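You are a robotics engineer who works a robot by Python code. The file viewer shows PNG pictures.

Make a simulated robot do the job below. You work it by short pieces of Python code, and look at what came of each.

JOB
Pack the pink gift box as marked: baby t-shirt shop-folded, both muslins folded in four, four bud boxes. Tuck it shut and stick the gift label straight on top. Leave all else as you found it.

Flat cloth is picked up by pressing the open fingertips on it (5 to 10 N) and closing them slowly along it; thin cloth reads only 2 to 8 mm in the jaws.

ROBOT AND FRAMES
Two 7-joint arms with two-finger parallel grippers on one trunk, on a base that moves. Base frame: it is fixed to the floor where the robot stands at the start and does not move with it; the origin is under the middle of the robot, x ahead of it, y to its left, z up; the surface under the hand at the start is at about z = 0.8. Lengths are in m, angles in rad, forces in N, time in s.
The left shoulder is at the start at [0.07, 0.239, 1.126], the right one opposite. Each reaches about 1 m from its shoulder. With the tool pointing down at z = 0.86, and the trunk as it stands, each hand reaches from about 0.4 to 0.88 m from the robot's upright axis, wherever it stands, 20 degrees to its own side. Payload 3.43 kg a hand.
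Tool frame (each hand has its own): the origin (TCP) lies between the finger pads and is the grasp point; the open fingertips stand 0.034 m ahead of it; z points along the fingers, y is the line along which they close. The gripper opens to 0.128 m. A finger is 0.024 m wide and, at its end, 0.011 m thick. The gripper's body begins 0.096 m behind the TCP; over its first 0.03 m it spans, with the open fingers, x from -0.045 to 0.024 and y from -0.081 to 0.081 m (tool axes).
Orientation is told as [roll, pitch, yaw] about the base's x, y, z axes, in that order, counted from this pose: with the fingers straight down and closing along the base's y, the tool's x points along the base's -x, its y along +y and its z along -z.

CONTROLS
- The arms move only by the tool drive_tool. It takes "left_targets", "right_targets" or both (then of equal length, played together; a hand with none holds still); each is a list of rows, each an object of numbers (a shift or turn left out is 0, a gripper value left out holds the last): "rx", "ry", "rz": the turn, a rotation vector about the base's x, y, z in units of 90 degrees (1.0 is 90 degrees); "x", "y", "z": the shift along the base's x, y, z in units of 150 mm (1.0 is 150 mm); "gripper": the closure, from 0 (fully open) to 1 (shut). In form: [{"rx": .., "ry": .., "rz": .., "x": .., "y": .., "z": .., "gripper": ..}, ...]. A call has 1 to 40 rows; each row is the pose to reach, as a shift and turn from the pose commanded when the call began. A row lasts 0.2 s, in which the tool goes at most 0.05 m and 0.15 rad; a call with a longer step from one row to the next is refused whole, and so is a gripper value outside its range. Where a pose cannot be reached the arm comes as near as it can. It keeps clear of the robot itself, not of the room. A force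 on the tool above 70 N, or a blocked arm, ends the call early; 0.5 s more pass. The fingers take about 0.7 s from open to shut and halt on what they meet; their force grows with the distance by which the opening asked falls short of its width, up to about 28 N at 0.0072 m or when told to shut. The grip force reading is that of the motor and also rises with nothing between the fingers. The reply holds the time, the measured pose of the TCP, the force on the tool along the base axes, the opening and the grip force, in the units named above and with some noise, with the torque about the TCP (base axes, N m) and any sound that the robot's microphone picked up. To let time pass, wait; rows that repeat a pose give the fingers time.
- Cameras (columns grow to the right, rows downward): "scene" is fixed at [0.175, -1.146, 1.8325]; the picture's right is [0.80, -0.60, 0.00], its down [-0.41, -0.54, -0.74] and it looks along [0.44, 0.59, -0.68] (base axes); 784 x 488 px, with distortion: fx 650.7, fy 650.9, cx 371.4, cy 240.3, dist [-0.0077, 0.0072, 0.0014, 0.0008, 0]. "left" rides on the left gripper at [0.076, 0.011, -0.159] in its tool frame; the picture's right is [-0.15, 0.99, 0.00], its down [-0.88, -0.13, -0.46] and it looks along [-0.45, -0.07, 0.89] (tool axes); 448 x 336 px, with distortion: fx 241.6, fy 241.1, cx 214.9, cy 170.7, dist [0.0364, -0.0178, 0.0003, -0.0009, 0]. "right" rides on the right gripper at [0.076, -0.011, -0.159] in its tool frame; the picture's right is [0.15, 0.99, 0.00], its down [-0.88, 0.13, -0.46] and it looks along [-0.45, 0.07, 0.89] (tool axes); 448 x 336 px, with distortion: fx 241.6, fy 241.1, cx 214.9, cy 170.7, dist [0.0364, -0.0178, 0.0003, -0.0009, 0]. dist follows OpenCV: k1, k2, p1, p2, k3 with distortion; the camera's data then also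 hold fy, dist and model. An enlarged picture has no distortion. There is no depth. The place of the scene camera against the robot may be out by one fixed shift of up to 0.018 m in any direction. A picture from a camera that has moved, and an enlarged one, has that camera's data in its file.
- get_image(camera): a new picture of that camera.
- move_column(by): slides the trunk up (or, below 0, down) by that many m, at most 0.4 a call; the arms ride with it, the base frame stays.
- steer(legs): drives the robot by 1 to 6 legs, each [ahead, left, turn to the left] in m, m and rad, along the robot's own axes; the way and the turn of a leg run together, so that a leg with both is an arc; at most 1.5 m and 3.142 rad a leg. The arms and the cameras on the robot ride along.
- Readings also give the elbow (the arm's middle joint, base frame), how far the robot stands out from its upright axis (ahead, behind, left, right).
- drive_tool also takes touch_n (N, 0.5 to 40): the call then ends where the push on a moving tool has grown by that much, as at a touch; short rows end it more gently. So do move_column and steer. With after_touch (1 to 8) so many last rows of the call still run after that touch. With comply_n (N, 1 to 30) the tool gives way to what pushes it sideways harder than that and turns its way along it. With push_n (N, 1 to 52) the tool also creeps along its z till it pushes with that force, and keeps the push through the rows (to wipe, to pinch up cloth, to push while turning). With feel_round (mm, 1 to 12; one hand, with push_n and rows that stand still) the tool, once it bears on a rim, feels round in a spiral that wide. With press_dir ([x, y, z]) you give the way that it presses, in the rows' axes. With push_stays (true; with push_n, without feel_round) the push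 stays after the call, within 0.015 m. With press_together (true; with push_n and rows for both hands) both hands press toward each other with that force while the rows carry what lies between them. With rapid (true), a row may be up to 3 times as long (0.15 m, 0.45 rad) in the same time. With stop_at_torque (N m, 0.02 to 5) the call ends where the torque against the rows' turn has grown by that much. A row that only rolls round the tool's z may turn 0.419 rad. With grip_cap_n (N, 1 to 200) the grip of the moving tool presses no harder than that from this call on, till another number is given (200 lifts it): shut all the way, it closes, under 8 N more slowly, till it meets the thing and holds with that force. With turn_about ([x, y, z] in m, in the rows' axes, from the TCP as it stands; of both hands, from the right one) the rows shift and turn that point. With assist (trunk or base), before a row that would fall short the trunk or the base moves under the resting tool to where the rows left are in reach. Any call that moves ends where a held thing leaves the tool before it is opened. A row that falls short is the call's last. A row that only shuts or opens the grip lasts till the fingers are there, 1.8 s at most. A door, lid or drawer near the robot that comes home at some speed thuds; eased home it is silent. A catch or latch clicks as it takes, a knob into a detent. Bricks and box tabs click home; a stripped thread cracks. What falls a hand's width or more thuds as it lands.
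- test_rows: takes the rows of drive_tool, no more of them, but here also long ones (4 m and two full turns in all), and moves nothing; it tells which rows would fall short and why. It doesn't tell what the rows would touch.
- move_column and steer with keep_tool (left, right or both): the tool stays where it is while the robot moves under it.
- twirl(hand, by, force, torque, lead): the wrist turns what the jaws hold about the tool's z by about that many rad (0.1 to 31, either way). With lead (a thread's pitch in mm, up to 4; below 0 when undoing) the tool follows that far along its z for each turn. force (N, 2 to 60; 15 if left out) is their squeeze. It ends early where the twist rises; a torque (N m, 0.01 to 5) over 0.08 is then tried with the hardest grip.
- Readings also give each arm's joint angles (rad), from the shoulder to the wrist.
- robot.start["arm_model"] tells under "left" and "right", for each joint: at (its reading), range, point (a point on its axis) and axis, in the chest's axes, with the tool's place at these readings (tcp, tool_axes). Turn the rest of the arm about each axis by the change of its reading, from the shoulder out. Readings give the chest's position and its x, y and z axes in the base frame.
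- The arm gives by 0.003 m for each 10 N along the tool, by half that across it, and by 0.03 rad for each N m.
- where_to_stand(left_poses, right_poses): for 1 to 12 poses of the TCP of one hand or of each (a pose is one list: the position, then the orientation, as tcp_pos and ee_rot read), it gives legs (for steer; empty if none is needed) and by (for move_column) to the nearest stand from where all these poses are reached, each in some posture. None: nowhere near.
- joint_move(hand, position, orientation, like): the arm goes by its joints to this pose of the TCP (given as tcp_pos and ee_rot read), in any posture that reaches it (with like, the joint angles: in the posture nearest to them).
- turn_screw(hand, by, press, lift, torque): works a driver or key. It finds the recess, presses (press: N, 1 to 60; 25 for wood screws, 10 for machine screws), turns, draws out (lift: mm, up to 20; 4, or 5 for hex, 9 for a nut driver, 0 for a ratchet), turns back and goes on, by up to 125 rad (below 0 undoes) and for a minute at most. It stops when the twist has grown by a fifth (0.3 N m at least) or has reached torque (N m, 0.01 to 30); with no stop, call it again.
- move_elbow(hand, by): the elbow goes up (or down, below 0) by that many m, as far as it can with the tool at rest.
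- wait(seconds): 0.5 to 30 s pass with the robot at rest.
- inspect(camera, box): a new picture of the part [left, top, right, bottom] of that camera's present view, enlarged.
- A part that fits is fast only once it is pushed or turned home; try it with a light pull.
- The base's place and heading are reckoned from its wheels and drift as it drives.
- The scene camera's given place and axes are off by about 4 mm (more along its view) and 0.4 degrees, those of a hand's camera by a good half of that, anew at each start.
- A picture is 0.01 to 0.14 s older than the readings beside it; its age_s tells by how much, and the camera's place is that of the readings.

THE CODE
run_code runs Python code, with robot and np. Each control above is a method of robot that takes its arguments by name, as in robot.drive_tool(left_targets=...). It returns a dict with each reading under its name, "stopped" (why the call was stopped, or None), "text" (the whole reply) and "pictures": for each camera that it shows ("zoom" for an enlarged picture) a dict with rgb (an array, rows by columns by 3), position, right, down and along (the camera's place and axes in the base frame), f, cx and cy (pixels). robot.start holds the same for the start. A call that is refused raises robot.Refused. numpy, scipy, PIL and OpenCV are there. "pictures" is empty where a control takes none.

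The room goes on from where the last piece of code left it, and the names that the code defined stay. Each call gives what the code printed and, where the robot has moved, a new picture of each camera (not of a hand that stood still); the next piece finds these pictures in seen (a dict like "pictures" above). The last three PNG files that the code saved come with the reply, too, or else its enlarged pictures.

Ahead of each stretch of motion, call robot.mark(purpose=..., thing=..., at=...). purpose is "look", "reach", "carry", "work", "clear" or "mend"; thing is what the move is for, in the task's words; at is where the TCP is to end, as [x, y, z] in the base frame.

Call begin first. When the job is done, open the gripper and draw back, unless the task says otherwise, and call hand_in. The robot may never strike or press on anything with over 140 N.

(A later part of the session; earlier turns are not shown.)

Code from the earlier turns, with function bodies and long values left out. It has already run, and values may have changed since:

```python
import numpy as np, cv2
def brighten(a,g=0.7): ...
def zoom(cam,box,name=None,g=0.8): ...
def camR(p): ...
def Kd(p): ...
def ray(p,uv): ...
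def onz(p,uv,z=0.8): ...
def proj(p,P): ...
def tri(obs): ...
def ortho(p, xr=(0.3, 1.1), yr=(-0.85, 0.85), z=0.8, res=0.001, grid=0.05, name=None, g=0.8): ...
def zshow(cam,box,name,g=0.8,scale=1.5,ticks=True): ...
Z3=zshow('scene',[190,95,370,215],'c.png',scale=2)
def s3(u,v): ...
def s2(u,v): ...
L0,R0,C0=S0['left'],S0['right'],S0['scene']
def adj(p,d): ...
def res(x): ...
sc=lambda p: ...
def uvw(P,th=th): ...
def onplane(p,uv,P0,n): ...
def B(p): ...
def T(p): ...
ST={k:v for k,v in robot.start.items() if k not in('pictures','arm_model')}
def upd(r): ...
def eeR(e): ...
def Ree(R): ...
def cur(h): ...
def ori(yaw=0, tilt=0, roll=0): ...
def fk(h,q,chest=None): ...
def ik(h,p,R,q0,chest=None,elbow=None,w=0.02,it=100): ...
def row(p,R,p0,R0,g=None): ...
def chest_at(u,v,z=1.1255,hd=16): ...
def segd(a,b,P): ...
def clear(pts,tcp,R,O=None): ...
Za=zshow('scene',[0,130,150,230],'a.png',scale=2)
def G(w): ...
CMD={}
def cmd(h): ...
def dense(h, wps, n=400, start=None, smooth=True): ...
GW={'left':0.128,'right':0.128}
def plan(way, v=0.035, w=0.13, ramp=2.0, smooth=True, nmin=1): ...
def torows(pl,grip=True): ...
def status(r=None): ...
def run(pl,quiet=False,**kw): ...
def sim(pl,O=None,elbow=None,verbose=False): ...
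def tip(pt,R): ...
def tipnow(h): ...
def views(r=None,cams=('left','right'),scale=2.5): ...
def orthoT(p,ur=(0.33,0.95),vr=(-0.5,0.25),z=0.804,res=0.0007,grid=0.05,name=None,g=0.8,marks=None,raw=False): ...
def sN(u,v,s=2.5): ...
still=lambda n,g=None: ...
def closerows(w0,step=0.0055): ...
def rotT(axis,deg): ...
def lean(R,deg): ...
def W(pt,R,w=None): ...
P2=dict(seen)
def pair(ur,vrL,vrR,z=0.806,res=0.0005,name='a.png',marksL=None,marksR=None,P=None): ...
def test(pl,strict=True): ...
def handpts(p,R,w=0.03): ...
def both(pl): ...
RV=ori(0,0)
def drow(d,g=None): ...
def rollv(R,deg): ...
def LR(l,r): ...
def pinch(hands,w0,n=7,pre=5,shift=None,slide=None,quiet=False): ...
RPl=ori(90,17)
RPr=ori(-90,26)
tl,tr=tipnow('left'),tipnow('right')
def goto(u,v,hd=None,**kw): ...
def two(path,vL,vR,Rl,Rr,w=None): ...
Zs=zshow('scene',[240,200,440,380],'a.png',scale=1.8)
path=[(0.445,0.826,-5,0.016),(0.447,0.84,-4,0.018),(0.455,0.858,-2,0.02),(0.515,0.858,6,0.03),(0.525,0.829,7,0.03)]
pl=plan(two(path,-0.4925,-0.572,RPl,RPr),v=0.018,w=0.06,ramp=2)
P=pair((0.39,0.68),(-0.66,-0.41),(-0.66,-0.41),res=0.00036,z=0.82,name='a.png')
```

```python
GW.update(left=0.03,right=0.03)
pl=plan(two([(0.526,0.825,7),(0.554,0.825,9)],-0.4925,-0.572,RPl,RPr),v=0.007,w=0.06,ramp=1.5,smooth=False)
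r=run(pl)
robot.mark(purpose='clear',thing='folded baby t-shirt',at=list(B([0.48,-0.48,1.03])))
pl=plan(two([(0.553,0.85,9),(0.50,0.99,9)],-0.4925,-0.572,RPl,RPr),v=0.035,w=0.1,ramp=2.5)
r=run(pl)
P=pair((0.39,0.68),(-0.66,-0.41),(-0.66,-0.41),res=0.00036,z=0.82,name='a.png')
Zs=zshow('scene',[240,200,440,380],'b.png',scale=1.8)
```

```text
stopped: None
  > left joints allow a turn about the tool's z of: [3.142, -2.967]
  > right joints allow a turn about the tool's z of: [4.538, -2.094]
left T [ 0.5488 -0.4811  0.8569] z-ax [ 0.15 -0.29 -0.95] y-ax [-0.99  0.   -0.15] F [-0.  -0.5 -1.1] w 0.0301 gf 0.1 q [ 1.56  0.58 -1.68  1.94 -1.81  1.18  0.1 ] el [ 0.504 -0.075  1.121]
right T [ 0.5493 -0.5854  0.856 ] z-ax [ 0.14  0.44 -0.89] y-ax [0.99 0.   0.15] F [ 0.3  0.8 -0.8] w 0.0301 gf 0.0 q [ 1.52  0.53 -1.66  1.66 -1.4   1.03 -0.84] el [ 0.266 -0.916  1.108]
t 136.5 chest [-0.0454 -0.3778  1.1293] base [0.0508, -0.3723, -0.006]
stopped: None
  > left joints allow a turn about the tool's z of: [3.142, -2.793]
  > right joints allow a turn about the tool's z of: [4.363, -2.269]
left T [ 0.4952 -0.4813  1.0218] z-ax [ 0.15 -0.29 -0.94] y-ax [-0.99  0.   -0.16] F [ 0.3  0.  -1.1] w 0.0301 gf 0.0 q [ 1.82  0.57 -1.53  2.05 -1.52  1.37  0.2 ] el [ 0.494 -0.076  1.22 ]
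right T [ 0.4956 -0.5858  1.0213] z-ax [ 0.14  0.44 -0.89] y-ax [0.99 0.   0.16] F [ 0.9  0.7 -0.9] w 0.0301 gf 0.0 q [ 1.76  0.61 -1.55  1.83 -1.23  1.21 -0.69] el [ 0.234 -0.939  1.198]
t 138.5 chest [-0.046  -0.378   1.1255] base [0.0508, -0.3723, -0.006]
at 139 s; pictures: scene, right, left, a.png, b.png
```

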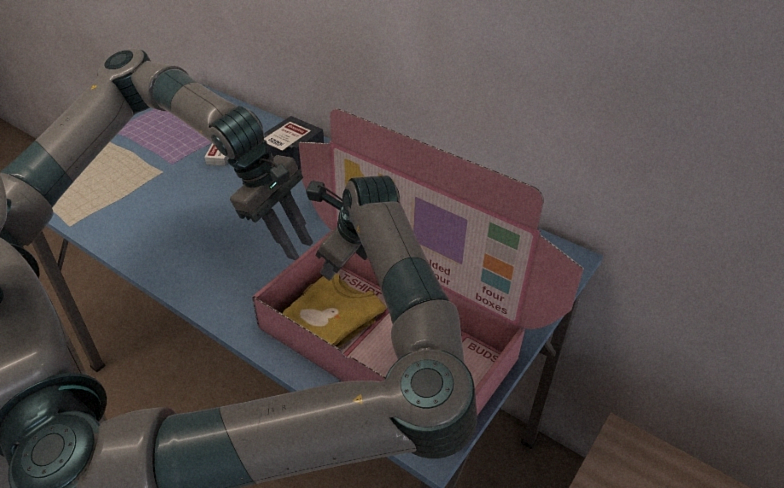

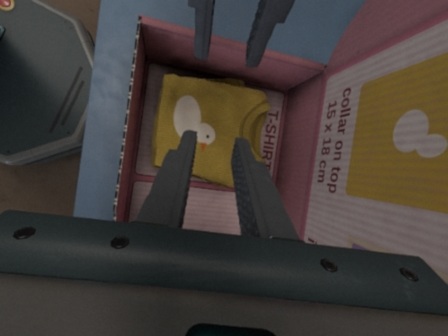

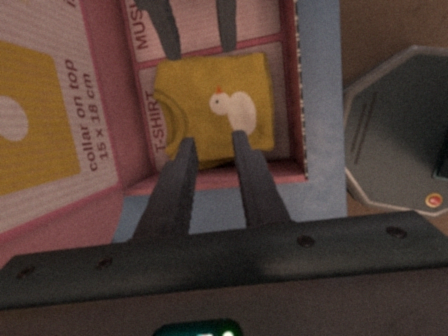

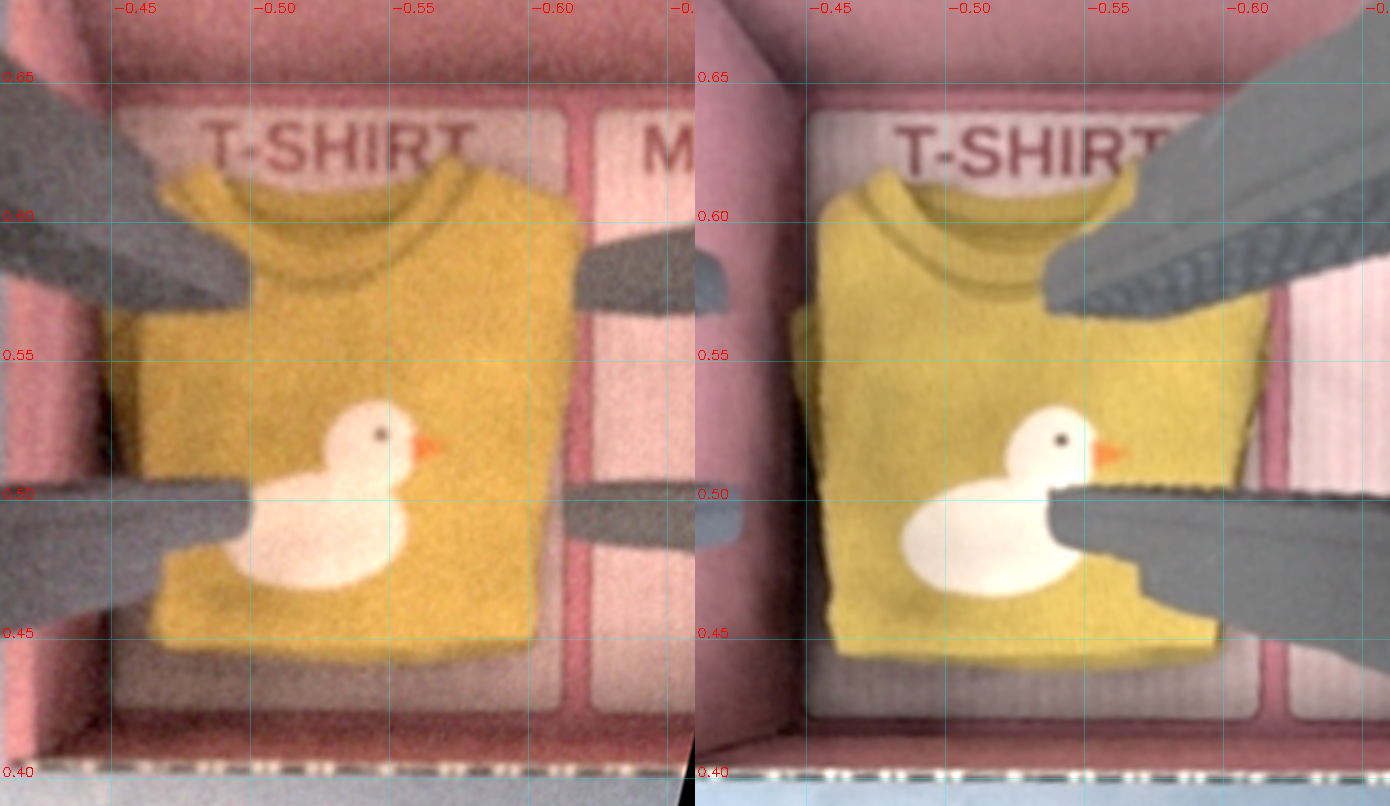

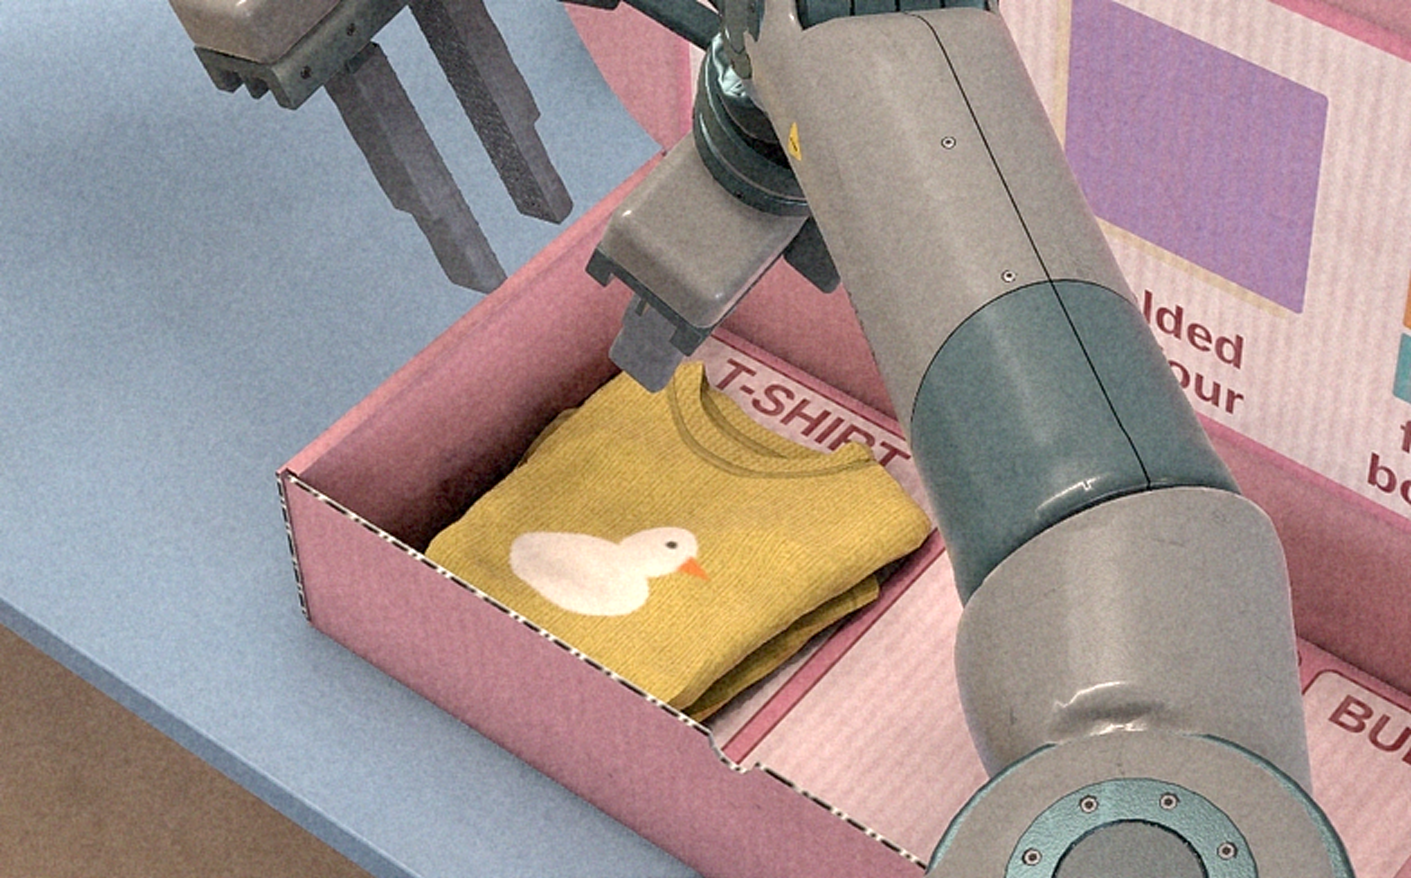

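```python
Zm=zshow('scene',[0,70,260,400],'a.png',scale=2)
for n,uv in [('NL',(131,531)),('NR',(736,941)),('FL',(1032,72)),('pNL',(1120,12)),('tabNL',(0,530))]: print(n,T(onz(sc(Za),uv,0.801)))
print('pFR',T(onz(sc(Z3),(521,208),0.801)))
print('leg foot',T(onz(sc(C0),(97,368),0.0)),'R leg',T(onz(sc(C0),(529,444),0.0)))
print('bench',[T(onz(sc(C0),(612,413),z)) for z in (0.45,0.75)])
print(ST['stands out'])
orthoT(sc(P2['scene']),ur=(0.3,1.06),vr=(0.0,0.52),z=0.801,res=0.0007,name='b.png');
```

```text
NL [0.3682 0.4459 0.801 ]
NR [0.367  0.1664 0.801 ]
FL [0.6518 0.4403 0.801 ]
pNL [0.6876 0.4467 0.801 ]
tabNL [0.347  0.4748 0.801 ]
pFR [0.9708 0.1621 0.801 ]
leg foot [0.3728 0.4427 0.    ] R leg [ 1.0111 -0.8865  0.    ]
bench [array([ 0.929 , -1.0739,  0.45  ]), array([ 0.6987, -1.0892,  0.75  ])]
[0.65, 0.3, 0.51, 0.53]
at 139 s; pictures: a.png, b.png
```

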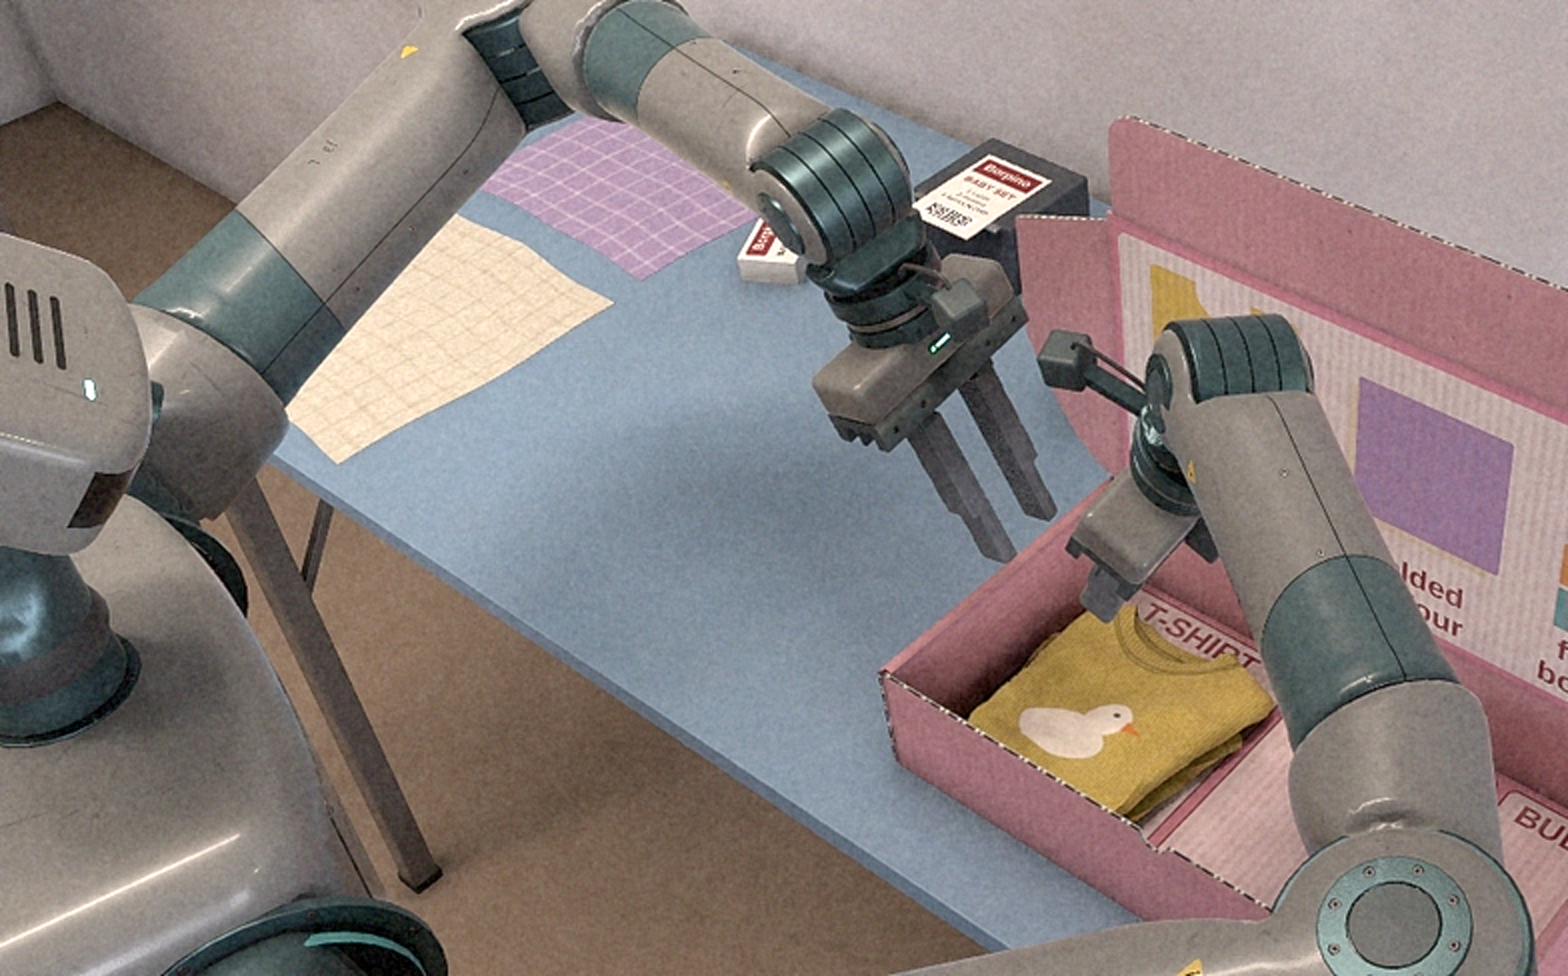

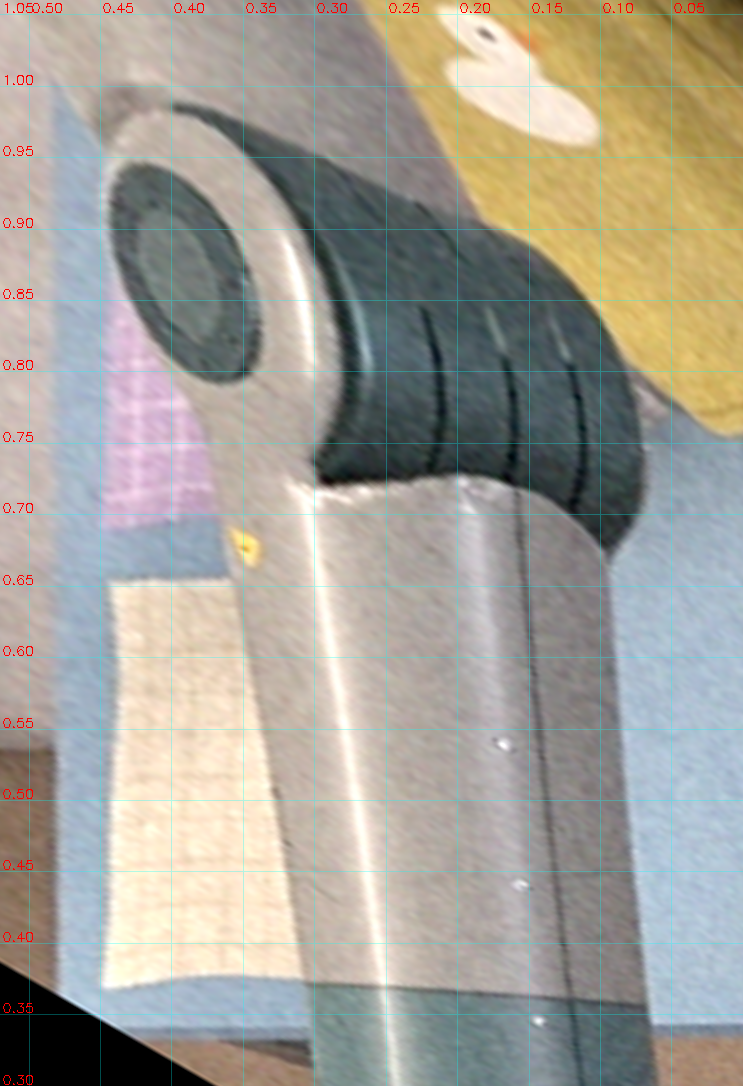

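```python
robot.mark(purpose='reach',thing='cream muslin',at=list(B([0.64,0.298,0.836])))
r=goto(-0.05,0.39)
pl=plan({'left':[W([0.57,0.33,0.99],ori(50,10),0.034),W([0.625,0.305,0.95],RV,0.034)],
         'right':[W([0.44,0.20,0.99],ori(-50,14),0.034),W([0.395,0.29,0.95],RV,0.034)]},v=0.04,w=0.14)
test(pl);both(pl)
r=run(pl)
P=pair((0.33,0.72),(0.10,0.49),(0.10,0.49),res=0.0005,z=0.801)
```

```text
stopped: None
left T [0.5135 0.2535 1.0216] z-ax [ 0.13 -0.3  -0.95] y-ax [-0.99  0.05 -0.15] F [ 0.2 -0.1 -0.5] w 0.0301 gf 0.1 q [ 1.82  0.57 -1.53  2.05 -1.52  1.37  0.2 ] el [0.531 0.659 1.22 ]
right T [0.5087 0.1493 1.0208] z-ax [ 0.16  0.43 -0.89] y-ax [ 0.99 -0.05  0.16] F [ 1.1  0.3 -0.5] w 0.0301 gf 0.1 q [ 1.76  0.61 -1.55  1.83 -1.23  1.21 -0.69] el [ 0.231 -0.19   1.198]
t 142.8 chest [-0.0222  0.3831  1.1255] base [-0.1321, 0.3643, -0.052]
14 rows; every row is in reach
left err 0.0 {'upper': 0.947, 'fore': 0.643, 'hand': 0.632} q [ 1.71  0.51 -1.53  1.58 -1.45  1.67 -1.72] el [0.5426 0.6307 1.1816]
right err 0.0 {'upper': 0.362, 'fore': 0.371, 'hand': 0.419} q [ 1.79  0.18 -1.53  2.02 -1.34  1.55 -1.64] el [ 0.3399 -0.0436  1.219 ]
hand-hand 0.019 arm-hand 0.066
stopped: None
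  > left joints allow a turn about the tool's z of: [1.222, -4.712]
  > right joints allow a turn about the tool's z of: [5.585, -1.396]
left T [0.6249 0.307  0.9837] z-ax [-0.  0. -1.] y-ax [ 0.  1. -0.] F [-0.4 -0.7  0.2] w 0.0331 gf 0.1 q [ 1.7   0.52 -1.52  1.6  -1.45  1.69 -1.71] el [0.542 0.634 1.18 ]
right T [0.3952 0.2919 0.9838] z-ax [ 0.  0. -1.] y-ax [0. 1. 0.] F [-0.1 -0.2  0.2] w 0.0331 gf 0.2 q [ 1.78  0.18 -1.52  2.03 -1.35  1.56 -1.62] el [ 0.34  -0.042  1.219]
t 146.1 chest [-0.0216  0.385   1.1255] base [-0.1321, 0.3645, -0.052]
at 146 s; pictures: scene, right, left, a.png
```

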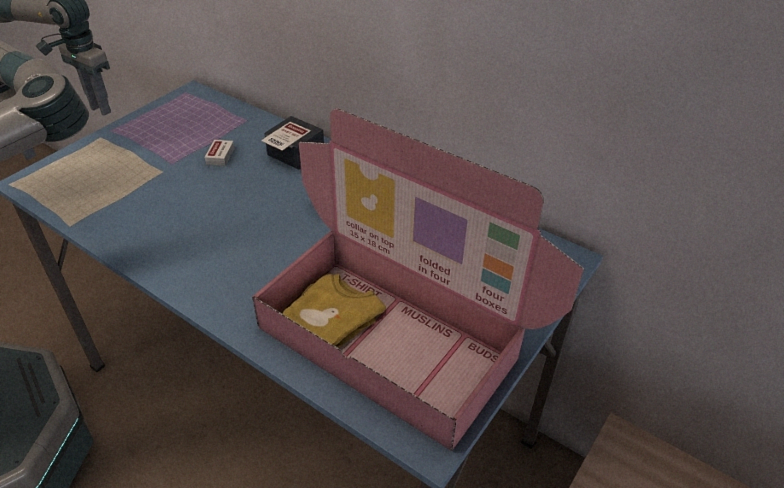

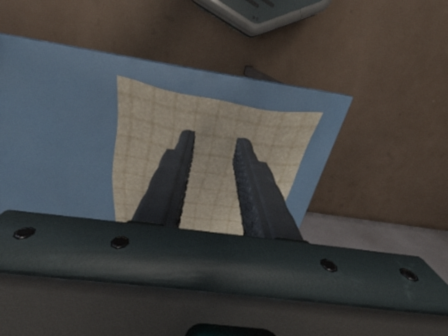

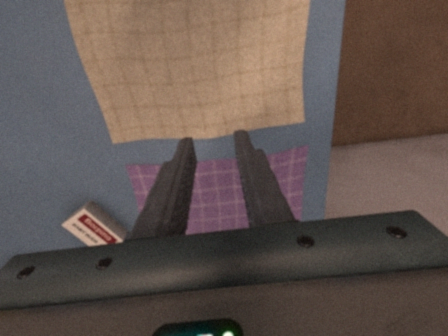

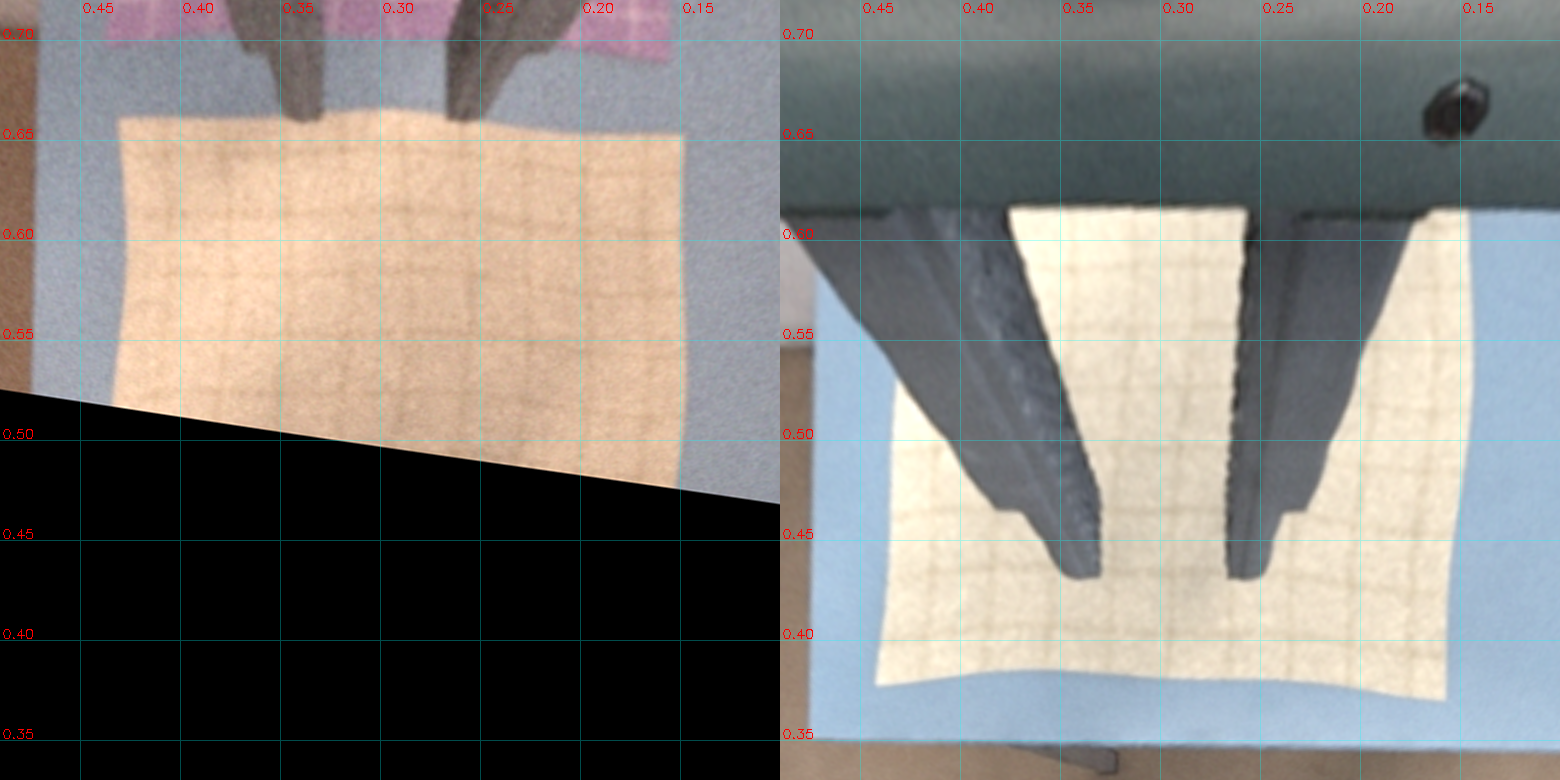

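```python
GW.update(left=0.034,right=0.034)
RM=ori(-2,0)
pl=plan({'left':[W([0.649,0.291,0.86],RM),W([0.650,0.2895,0.808],RM)],'right':[W([0.396,0.297,0.86],RM),W([0.396,0.2985,0.808],RM)]},v=0.035,w=0.14)
test(pl)
r=run(pl,quiet=True)
r=pinch(['left','right'],0.033)
assert ST['left_grip_width']>0.0005 and ST['right_grip_width']>0.0005
tl,tr=tipnow('left'),tipnow('right')
robot.mark(purpose='work',thing='cream muslin (fold in half)',at=list(B([0.65,0.12,0.845])))
pl=plan({'left':[W([tl[0],tl[1],0.965],RM)],'right':[W([tr[0],tr[1],0.965],RM)]},v=0.022,w=0.1,ramp=3)
r=run(pl)
Zs=zshow('scene',[0,40,230,250],'a.png',scale=1.8)
```

```text
7 rows; every row is in reach
stopped: None
  > left joints allow a turn about the tool's z of: [1.047, -4.887]
  > right joints allow a turn about the tool's z of: [4.538, -1.396]
left T [0.6499 0.2904 0.8355] z-ax [-0. -0. -1.] y-ax [ 0.04  1.   -0.  ] F [-0.   0.2  6.2] w 0.0 gf 2.0 q [ 1.51  0.47 -1.61  1.5  -1.62  1.5  -1.81] el [0.546 0.613 1.1  ]
right T [0.396  0.3002 0.8352] z-ax [ 0.  0. -1.] y-ax [0.03 1.   0.  ] F [0.1 0.4 7.2] w 0.0 gf 6.3 q [ 1.57  0.14 -1.72  2.03 -1.64  1.43 -1.55] el [ 0.356 -0.032  1.121]
t 156.4 chest [-0.0229  0.3851  1.1258] base [-0.1321, 0.3645, -0.052]
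[(array([0.6499, 0.2903, 0.8015]), 0.0, 2.0), (array([0.396 , 0.3002, 0.8012]), 0.0, 6.3)]
Traceback (most recent call last):
  File "code52", line 8, in <module>
    assert ST['left_grip_width']>0.0005 and ST['right_grip_width']>0.0005
           ^^^^^^^^^^^^^^^^^^^^^^^^^^^^^^^^^^^^^^^^^^^^^^^^^^^^^^^^^^^^^^
AssertionError
at 156 s; pictures: scene, right, left
```

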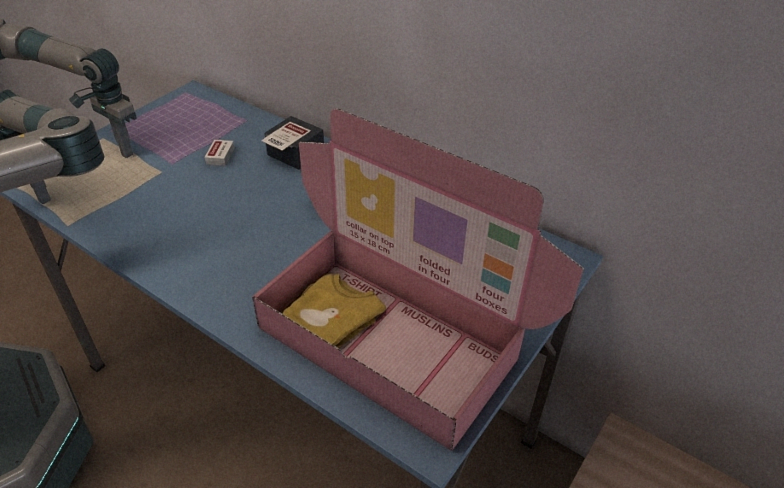

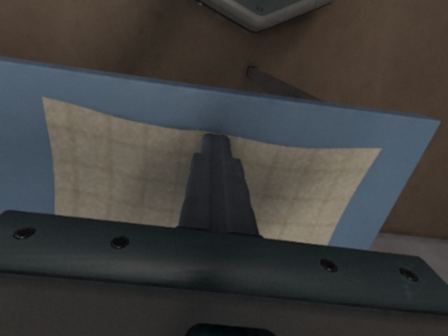

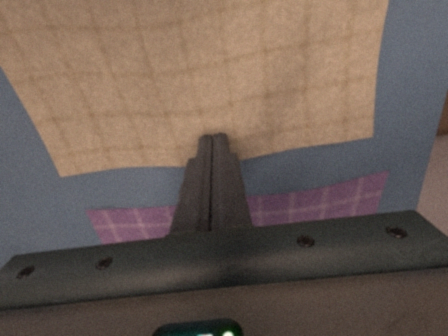

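```python
zshow('left',[120,60,320,210],'a.png',scale=2);zshow('scene',[10,120,170,230],'b.png',scale=2)
P=pair((0.33,0.72),(0.10,0.49),(0.10,0.49),res=0.0005,z=0.801,name='c.png')
```

```text
at 156 s; pictures: a.png, b.png, c.png
```

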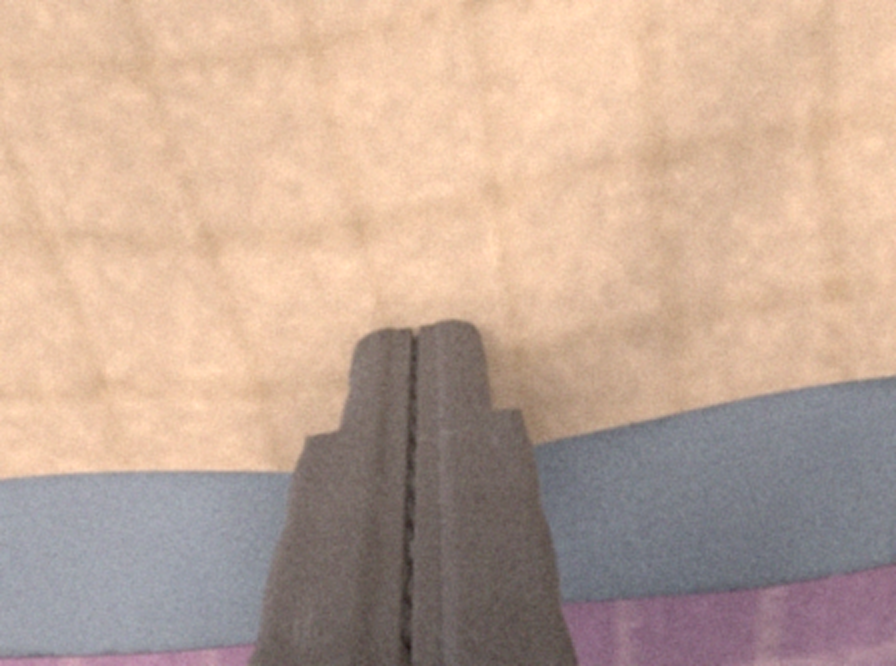

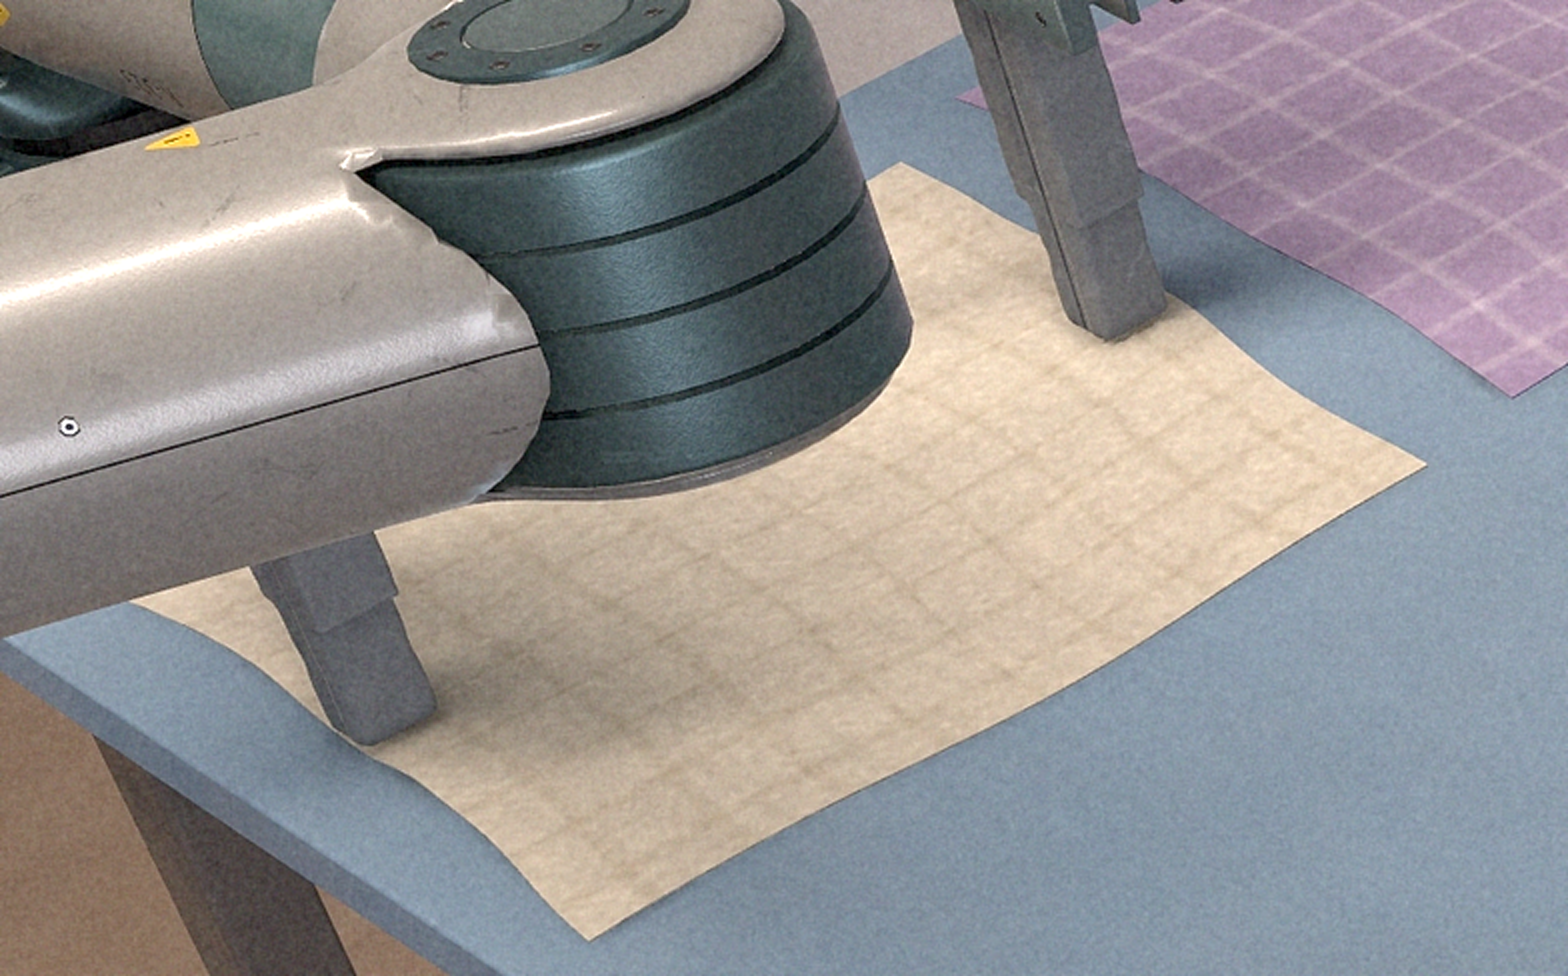

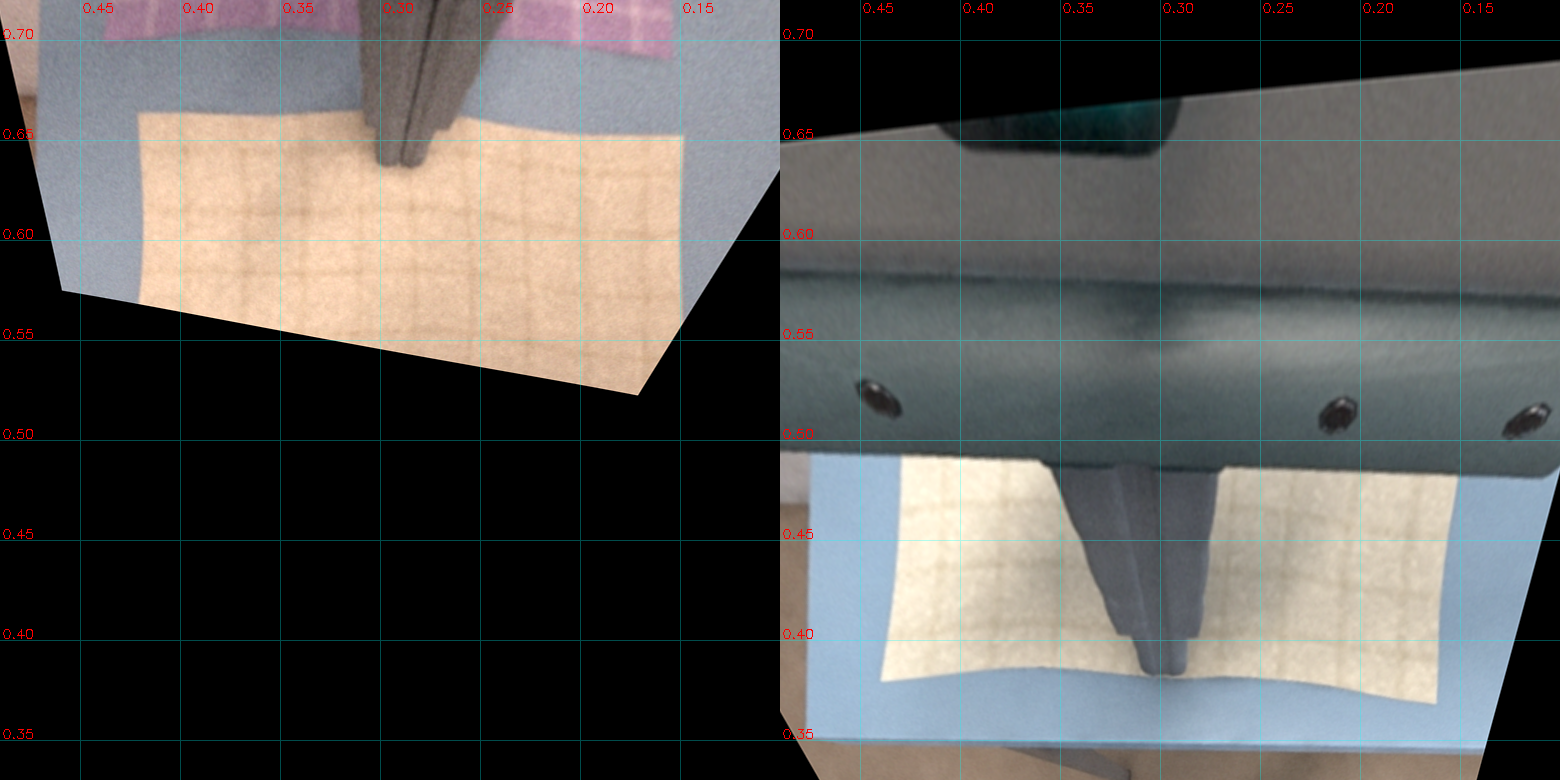

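```python
tl,tr=tipnow('left'),tipnow('right')
robot.mark(purpose='mend',thing='cream muslin (pinch again, wider)',at=list(B([0.65,0.29,0.836])))
pl=plan({'left':[W([tl[0],tl[1],0.822],RM)],'right':[W([tr[0],tr[1],0.822],RM)]},v=0.012,w=0.1,ramp=1)
r=run(pl)
zshow('scene',[10,120,170,230],'b.png',scale=2)
P=pair((0.33,0.72),(0.10,0.49),(0.10,0.49),res=0.0005,z=0.801,name='c.png')
```

```text
stopped: stopped in row 3 (right hand): the held thing left the tool; the commanded pose is now the measured one
  > left joints allow a turn about the tool's z of: [1.047, -4.712]
  > right joints allow a turn about the tool's z of: [4.538, -1.396]
  > stopped in row 3 (right hand): the held thing left the tool; the commanded pose is now the measured one
left T [0.6494 0.2905 0.852 ] z-ax [-0. -0. -1.] y-ax [ 0.04  1.   -0.  ] F [-0.2 -0.1 -0.6] w 0.0 gf 0.0 q [ 1.53  0.47 -1.6   1.51 -1.61  1.52 -1.8 ] el [0.547 0.615 1.109]
right T [0.3965 0.3    0.8525] z-ax [ 0.  0. -1.] y-ax [0.03 1.   0.  ] F [1.3 0.1 0. ] w 0.0 gf 5.9 q [ 1.6   0.14 -1.7   2.04 -1.61  1.45 -1.55] el [ 0.356 -0.033  1.133]
t 157.3 chest [-0.0217  0.3848  1.1257] base [-0.1321, 0.3645, -0.052]
at 157 s; pictures: scene, right, left, b.png, c.png
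```

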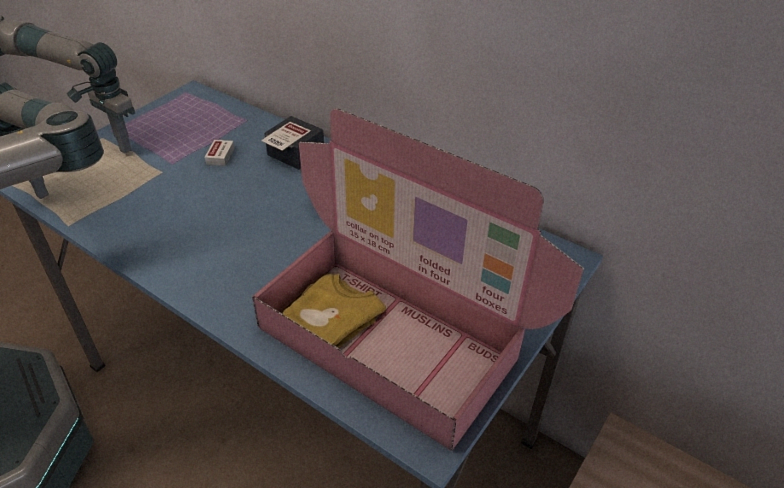

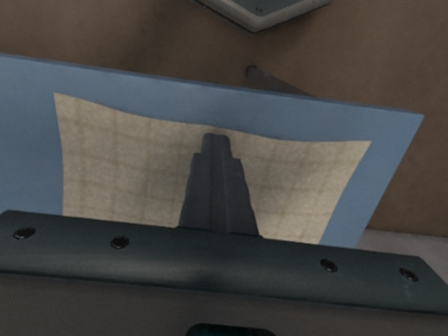

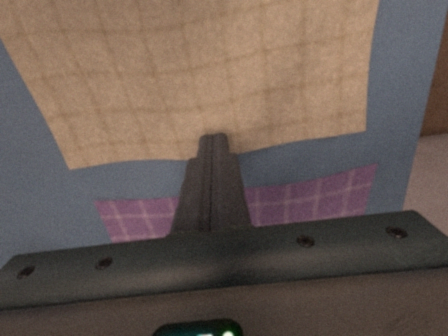

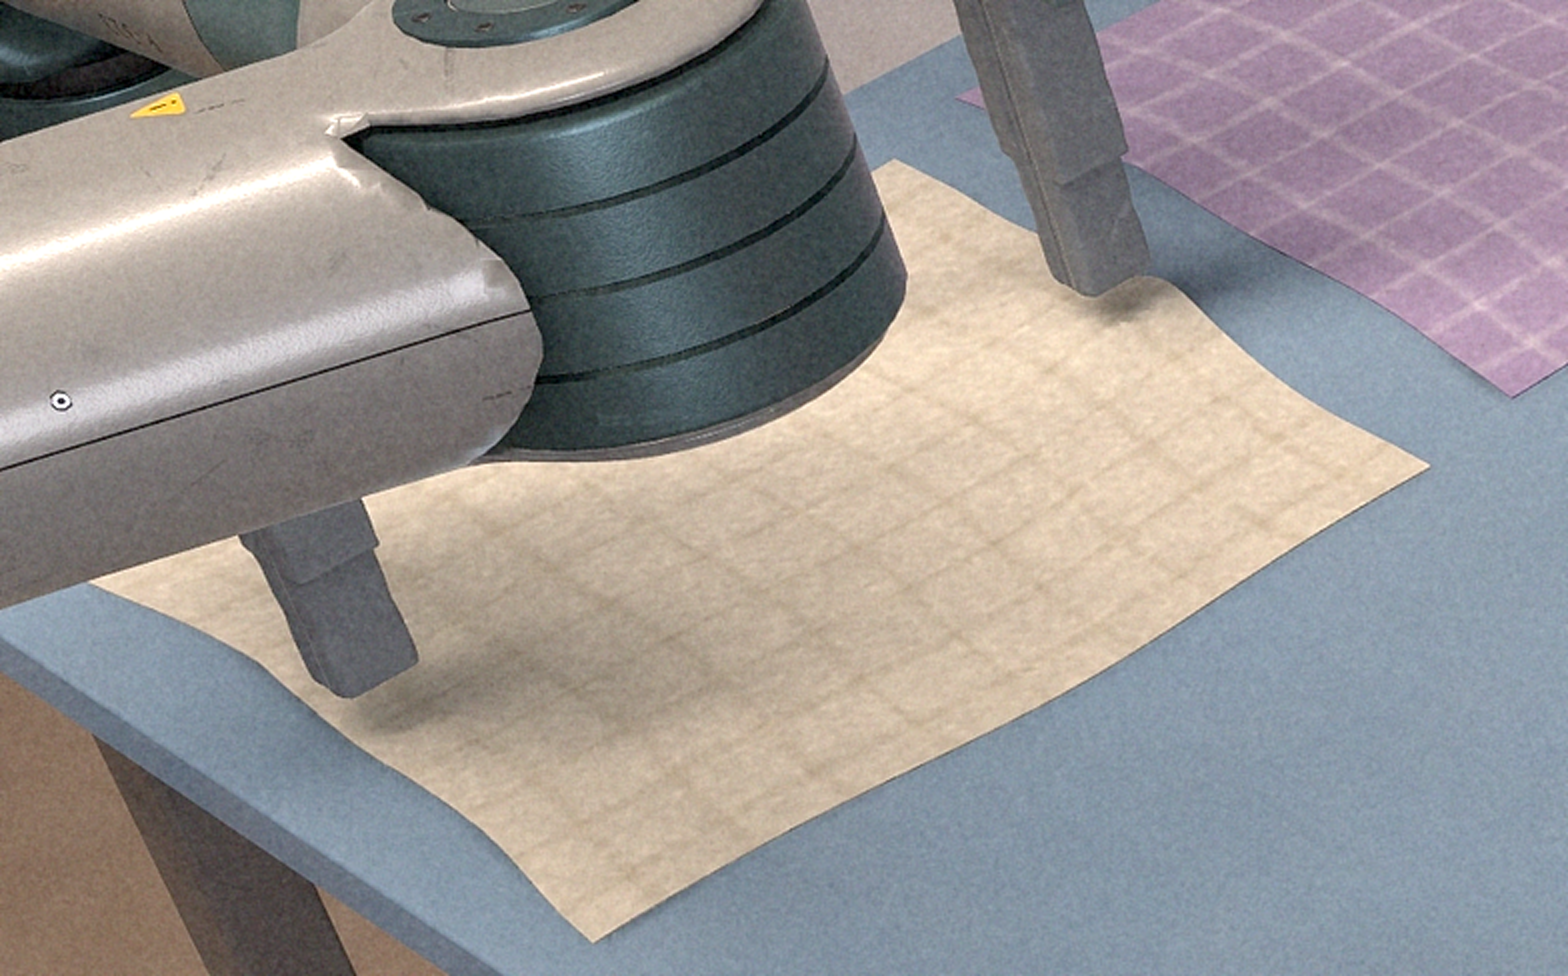

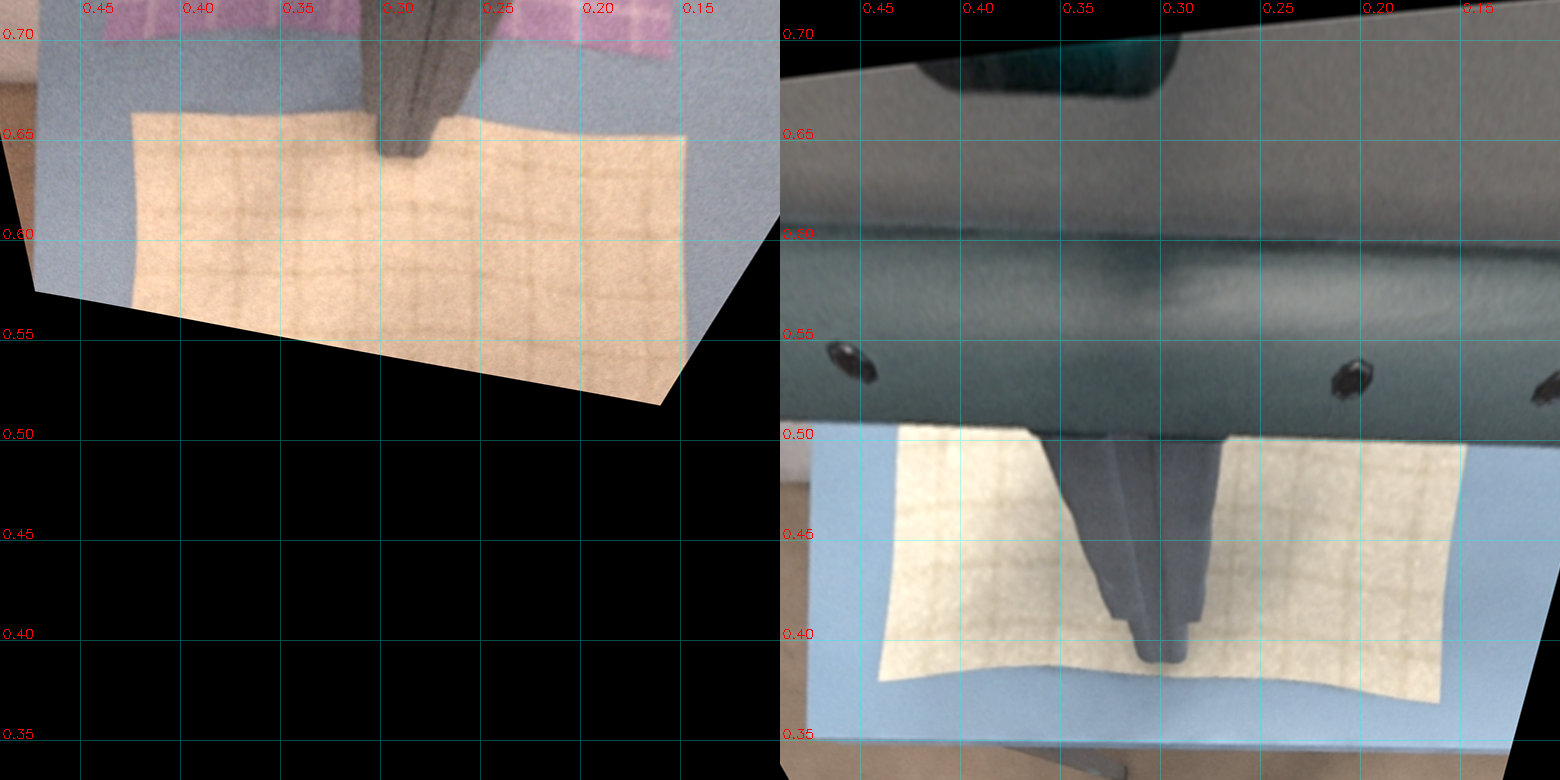

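```python
CMD.clear();GW.update(left=0.0,right=0.0)
pl=plan({'left':[W([0.648,0.287,0.82],RM,0.07),W([0.648,0.2865,0.807],RM,0.07)],'right':[W([0.398,0.30,0.82],RM,0.07),W([0.398,0.3005,0.807],RM,0.07)]},v=0.01,w=0.1,ramp=1.5)
r=run(pl,quiet=True)
rows=still(4)+[{'gripper':G(w),'x':0.0} for w in np.arange(0.066,0.039,-0.004)]
r=upd(robot.drive_tool(left_targets=rows,right_targets=rows,push_n=7,press_dir=[0,0,-1]));CMD.clear();status(r)
zshow('scene',[10,120,170,230],'b.png',scale=2);
```

```text
stopped: None
  > left joints allow a turn about the tool's z of: [1.047, -4.712]
  > right joints allow a turn about the tool's z of: [4.538, -1.396]
left T [0.6475 0.2864 0.8355] z-ax [ 0.01 -0.   -1.  ] y-ax [0.04 1.   0.  ] F [ 0.5 -0.3  6.3] w 0.0407 gf 0.4 q [ 1.51  0.46 -1.61  1.5  -1.63  1.5  -1.8 ] el [0.547 0.611 1.1  ]
right T [0.3981 0.3006 0.8352] z-ax [ 0.  0. -1.] y-ax [0.03 1.   0.  ] F [ 1.3 -0.3  7. ] w 0.0409 gf 0.6 q [ 1.57  0.14 -1.72  2.03 -1.64  1.44 -1.56] el [ 0.356 -0.032  1.12 ]
t 161.2 chest [-0.0226  0.3849  1.1258] base [-0.1321, 0.3645, -0.052]
at 161 s; pictures: scene, right, left, b.png
```

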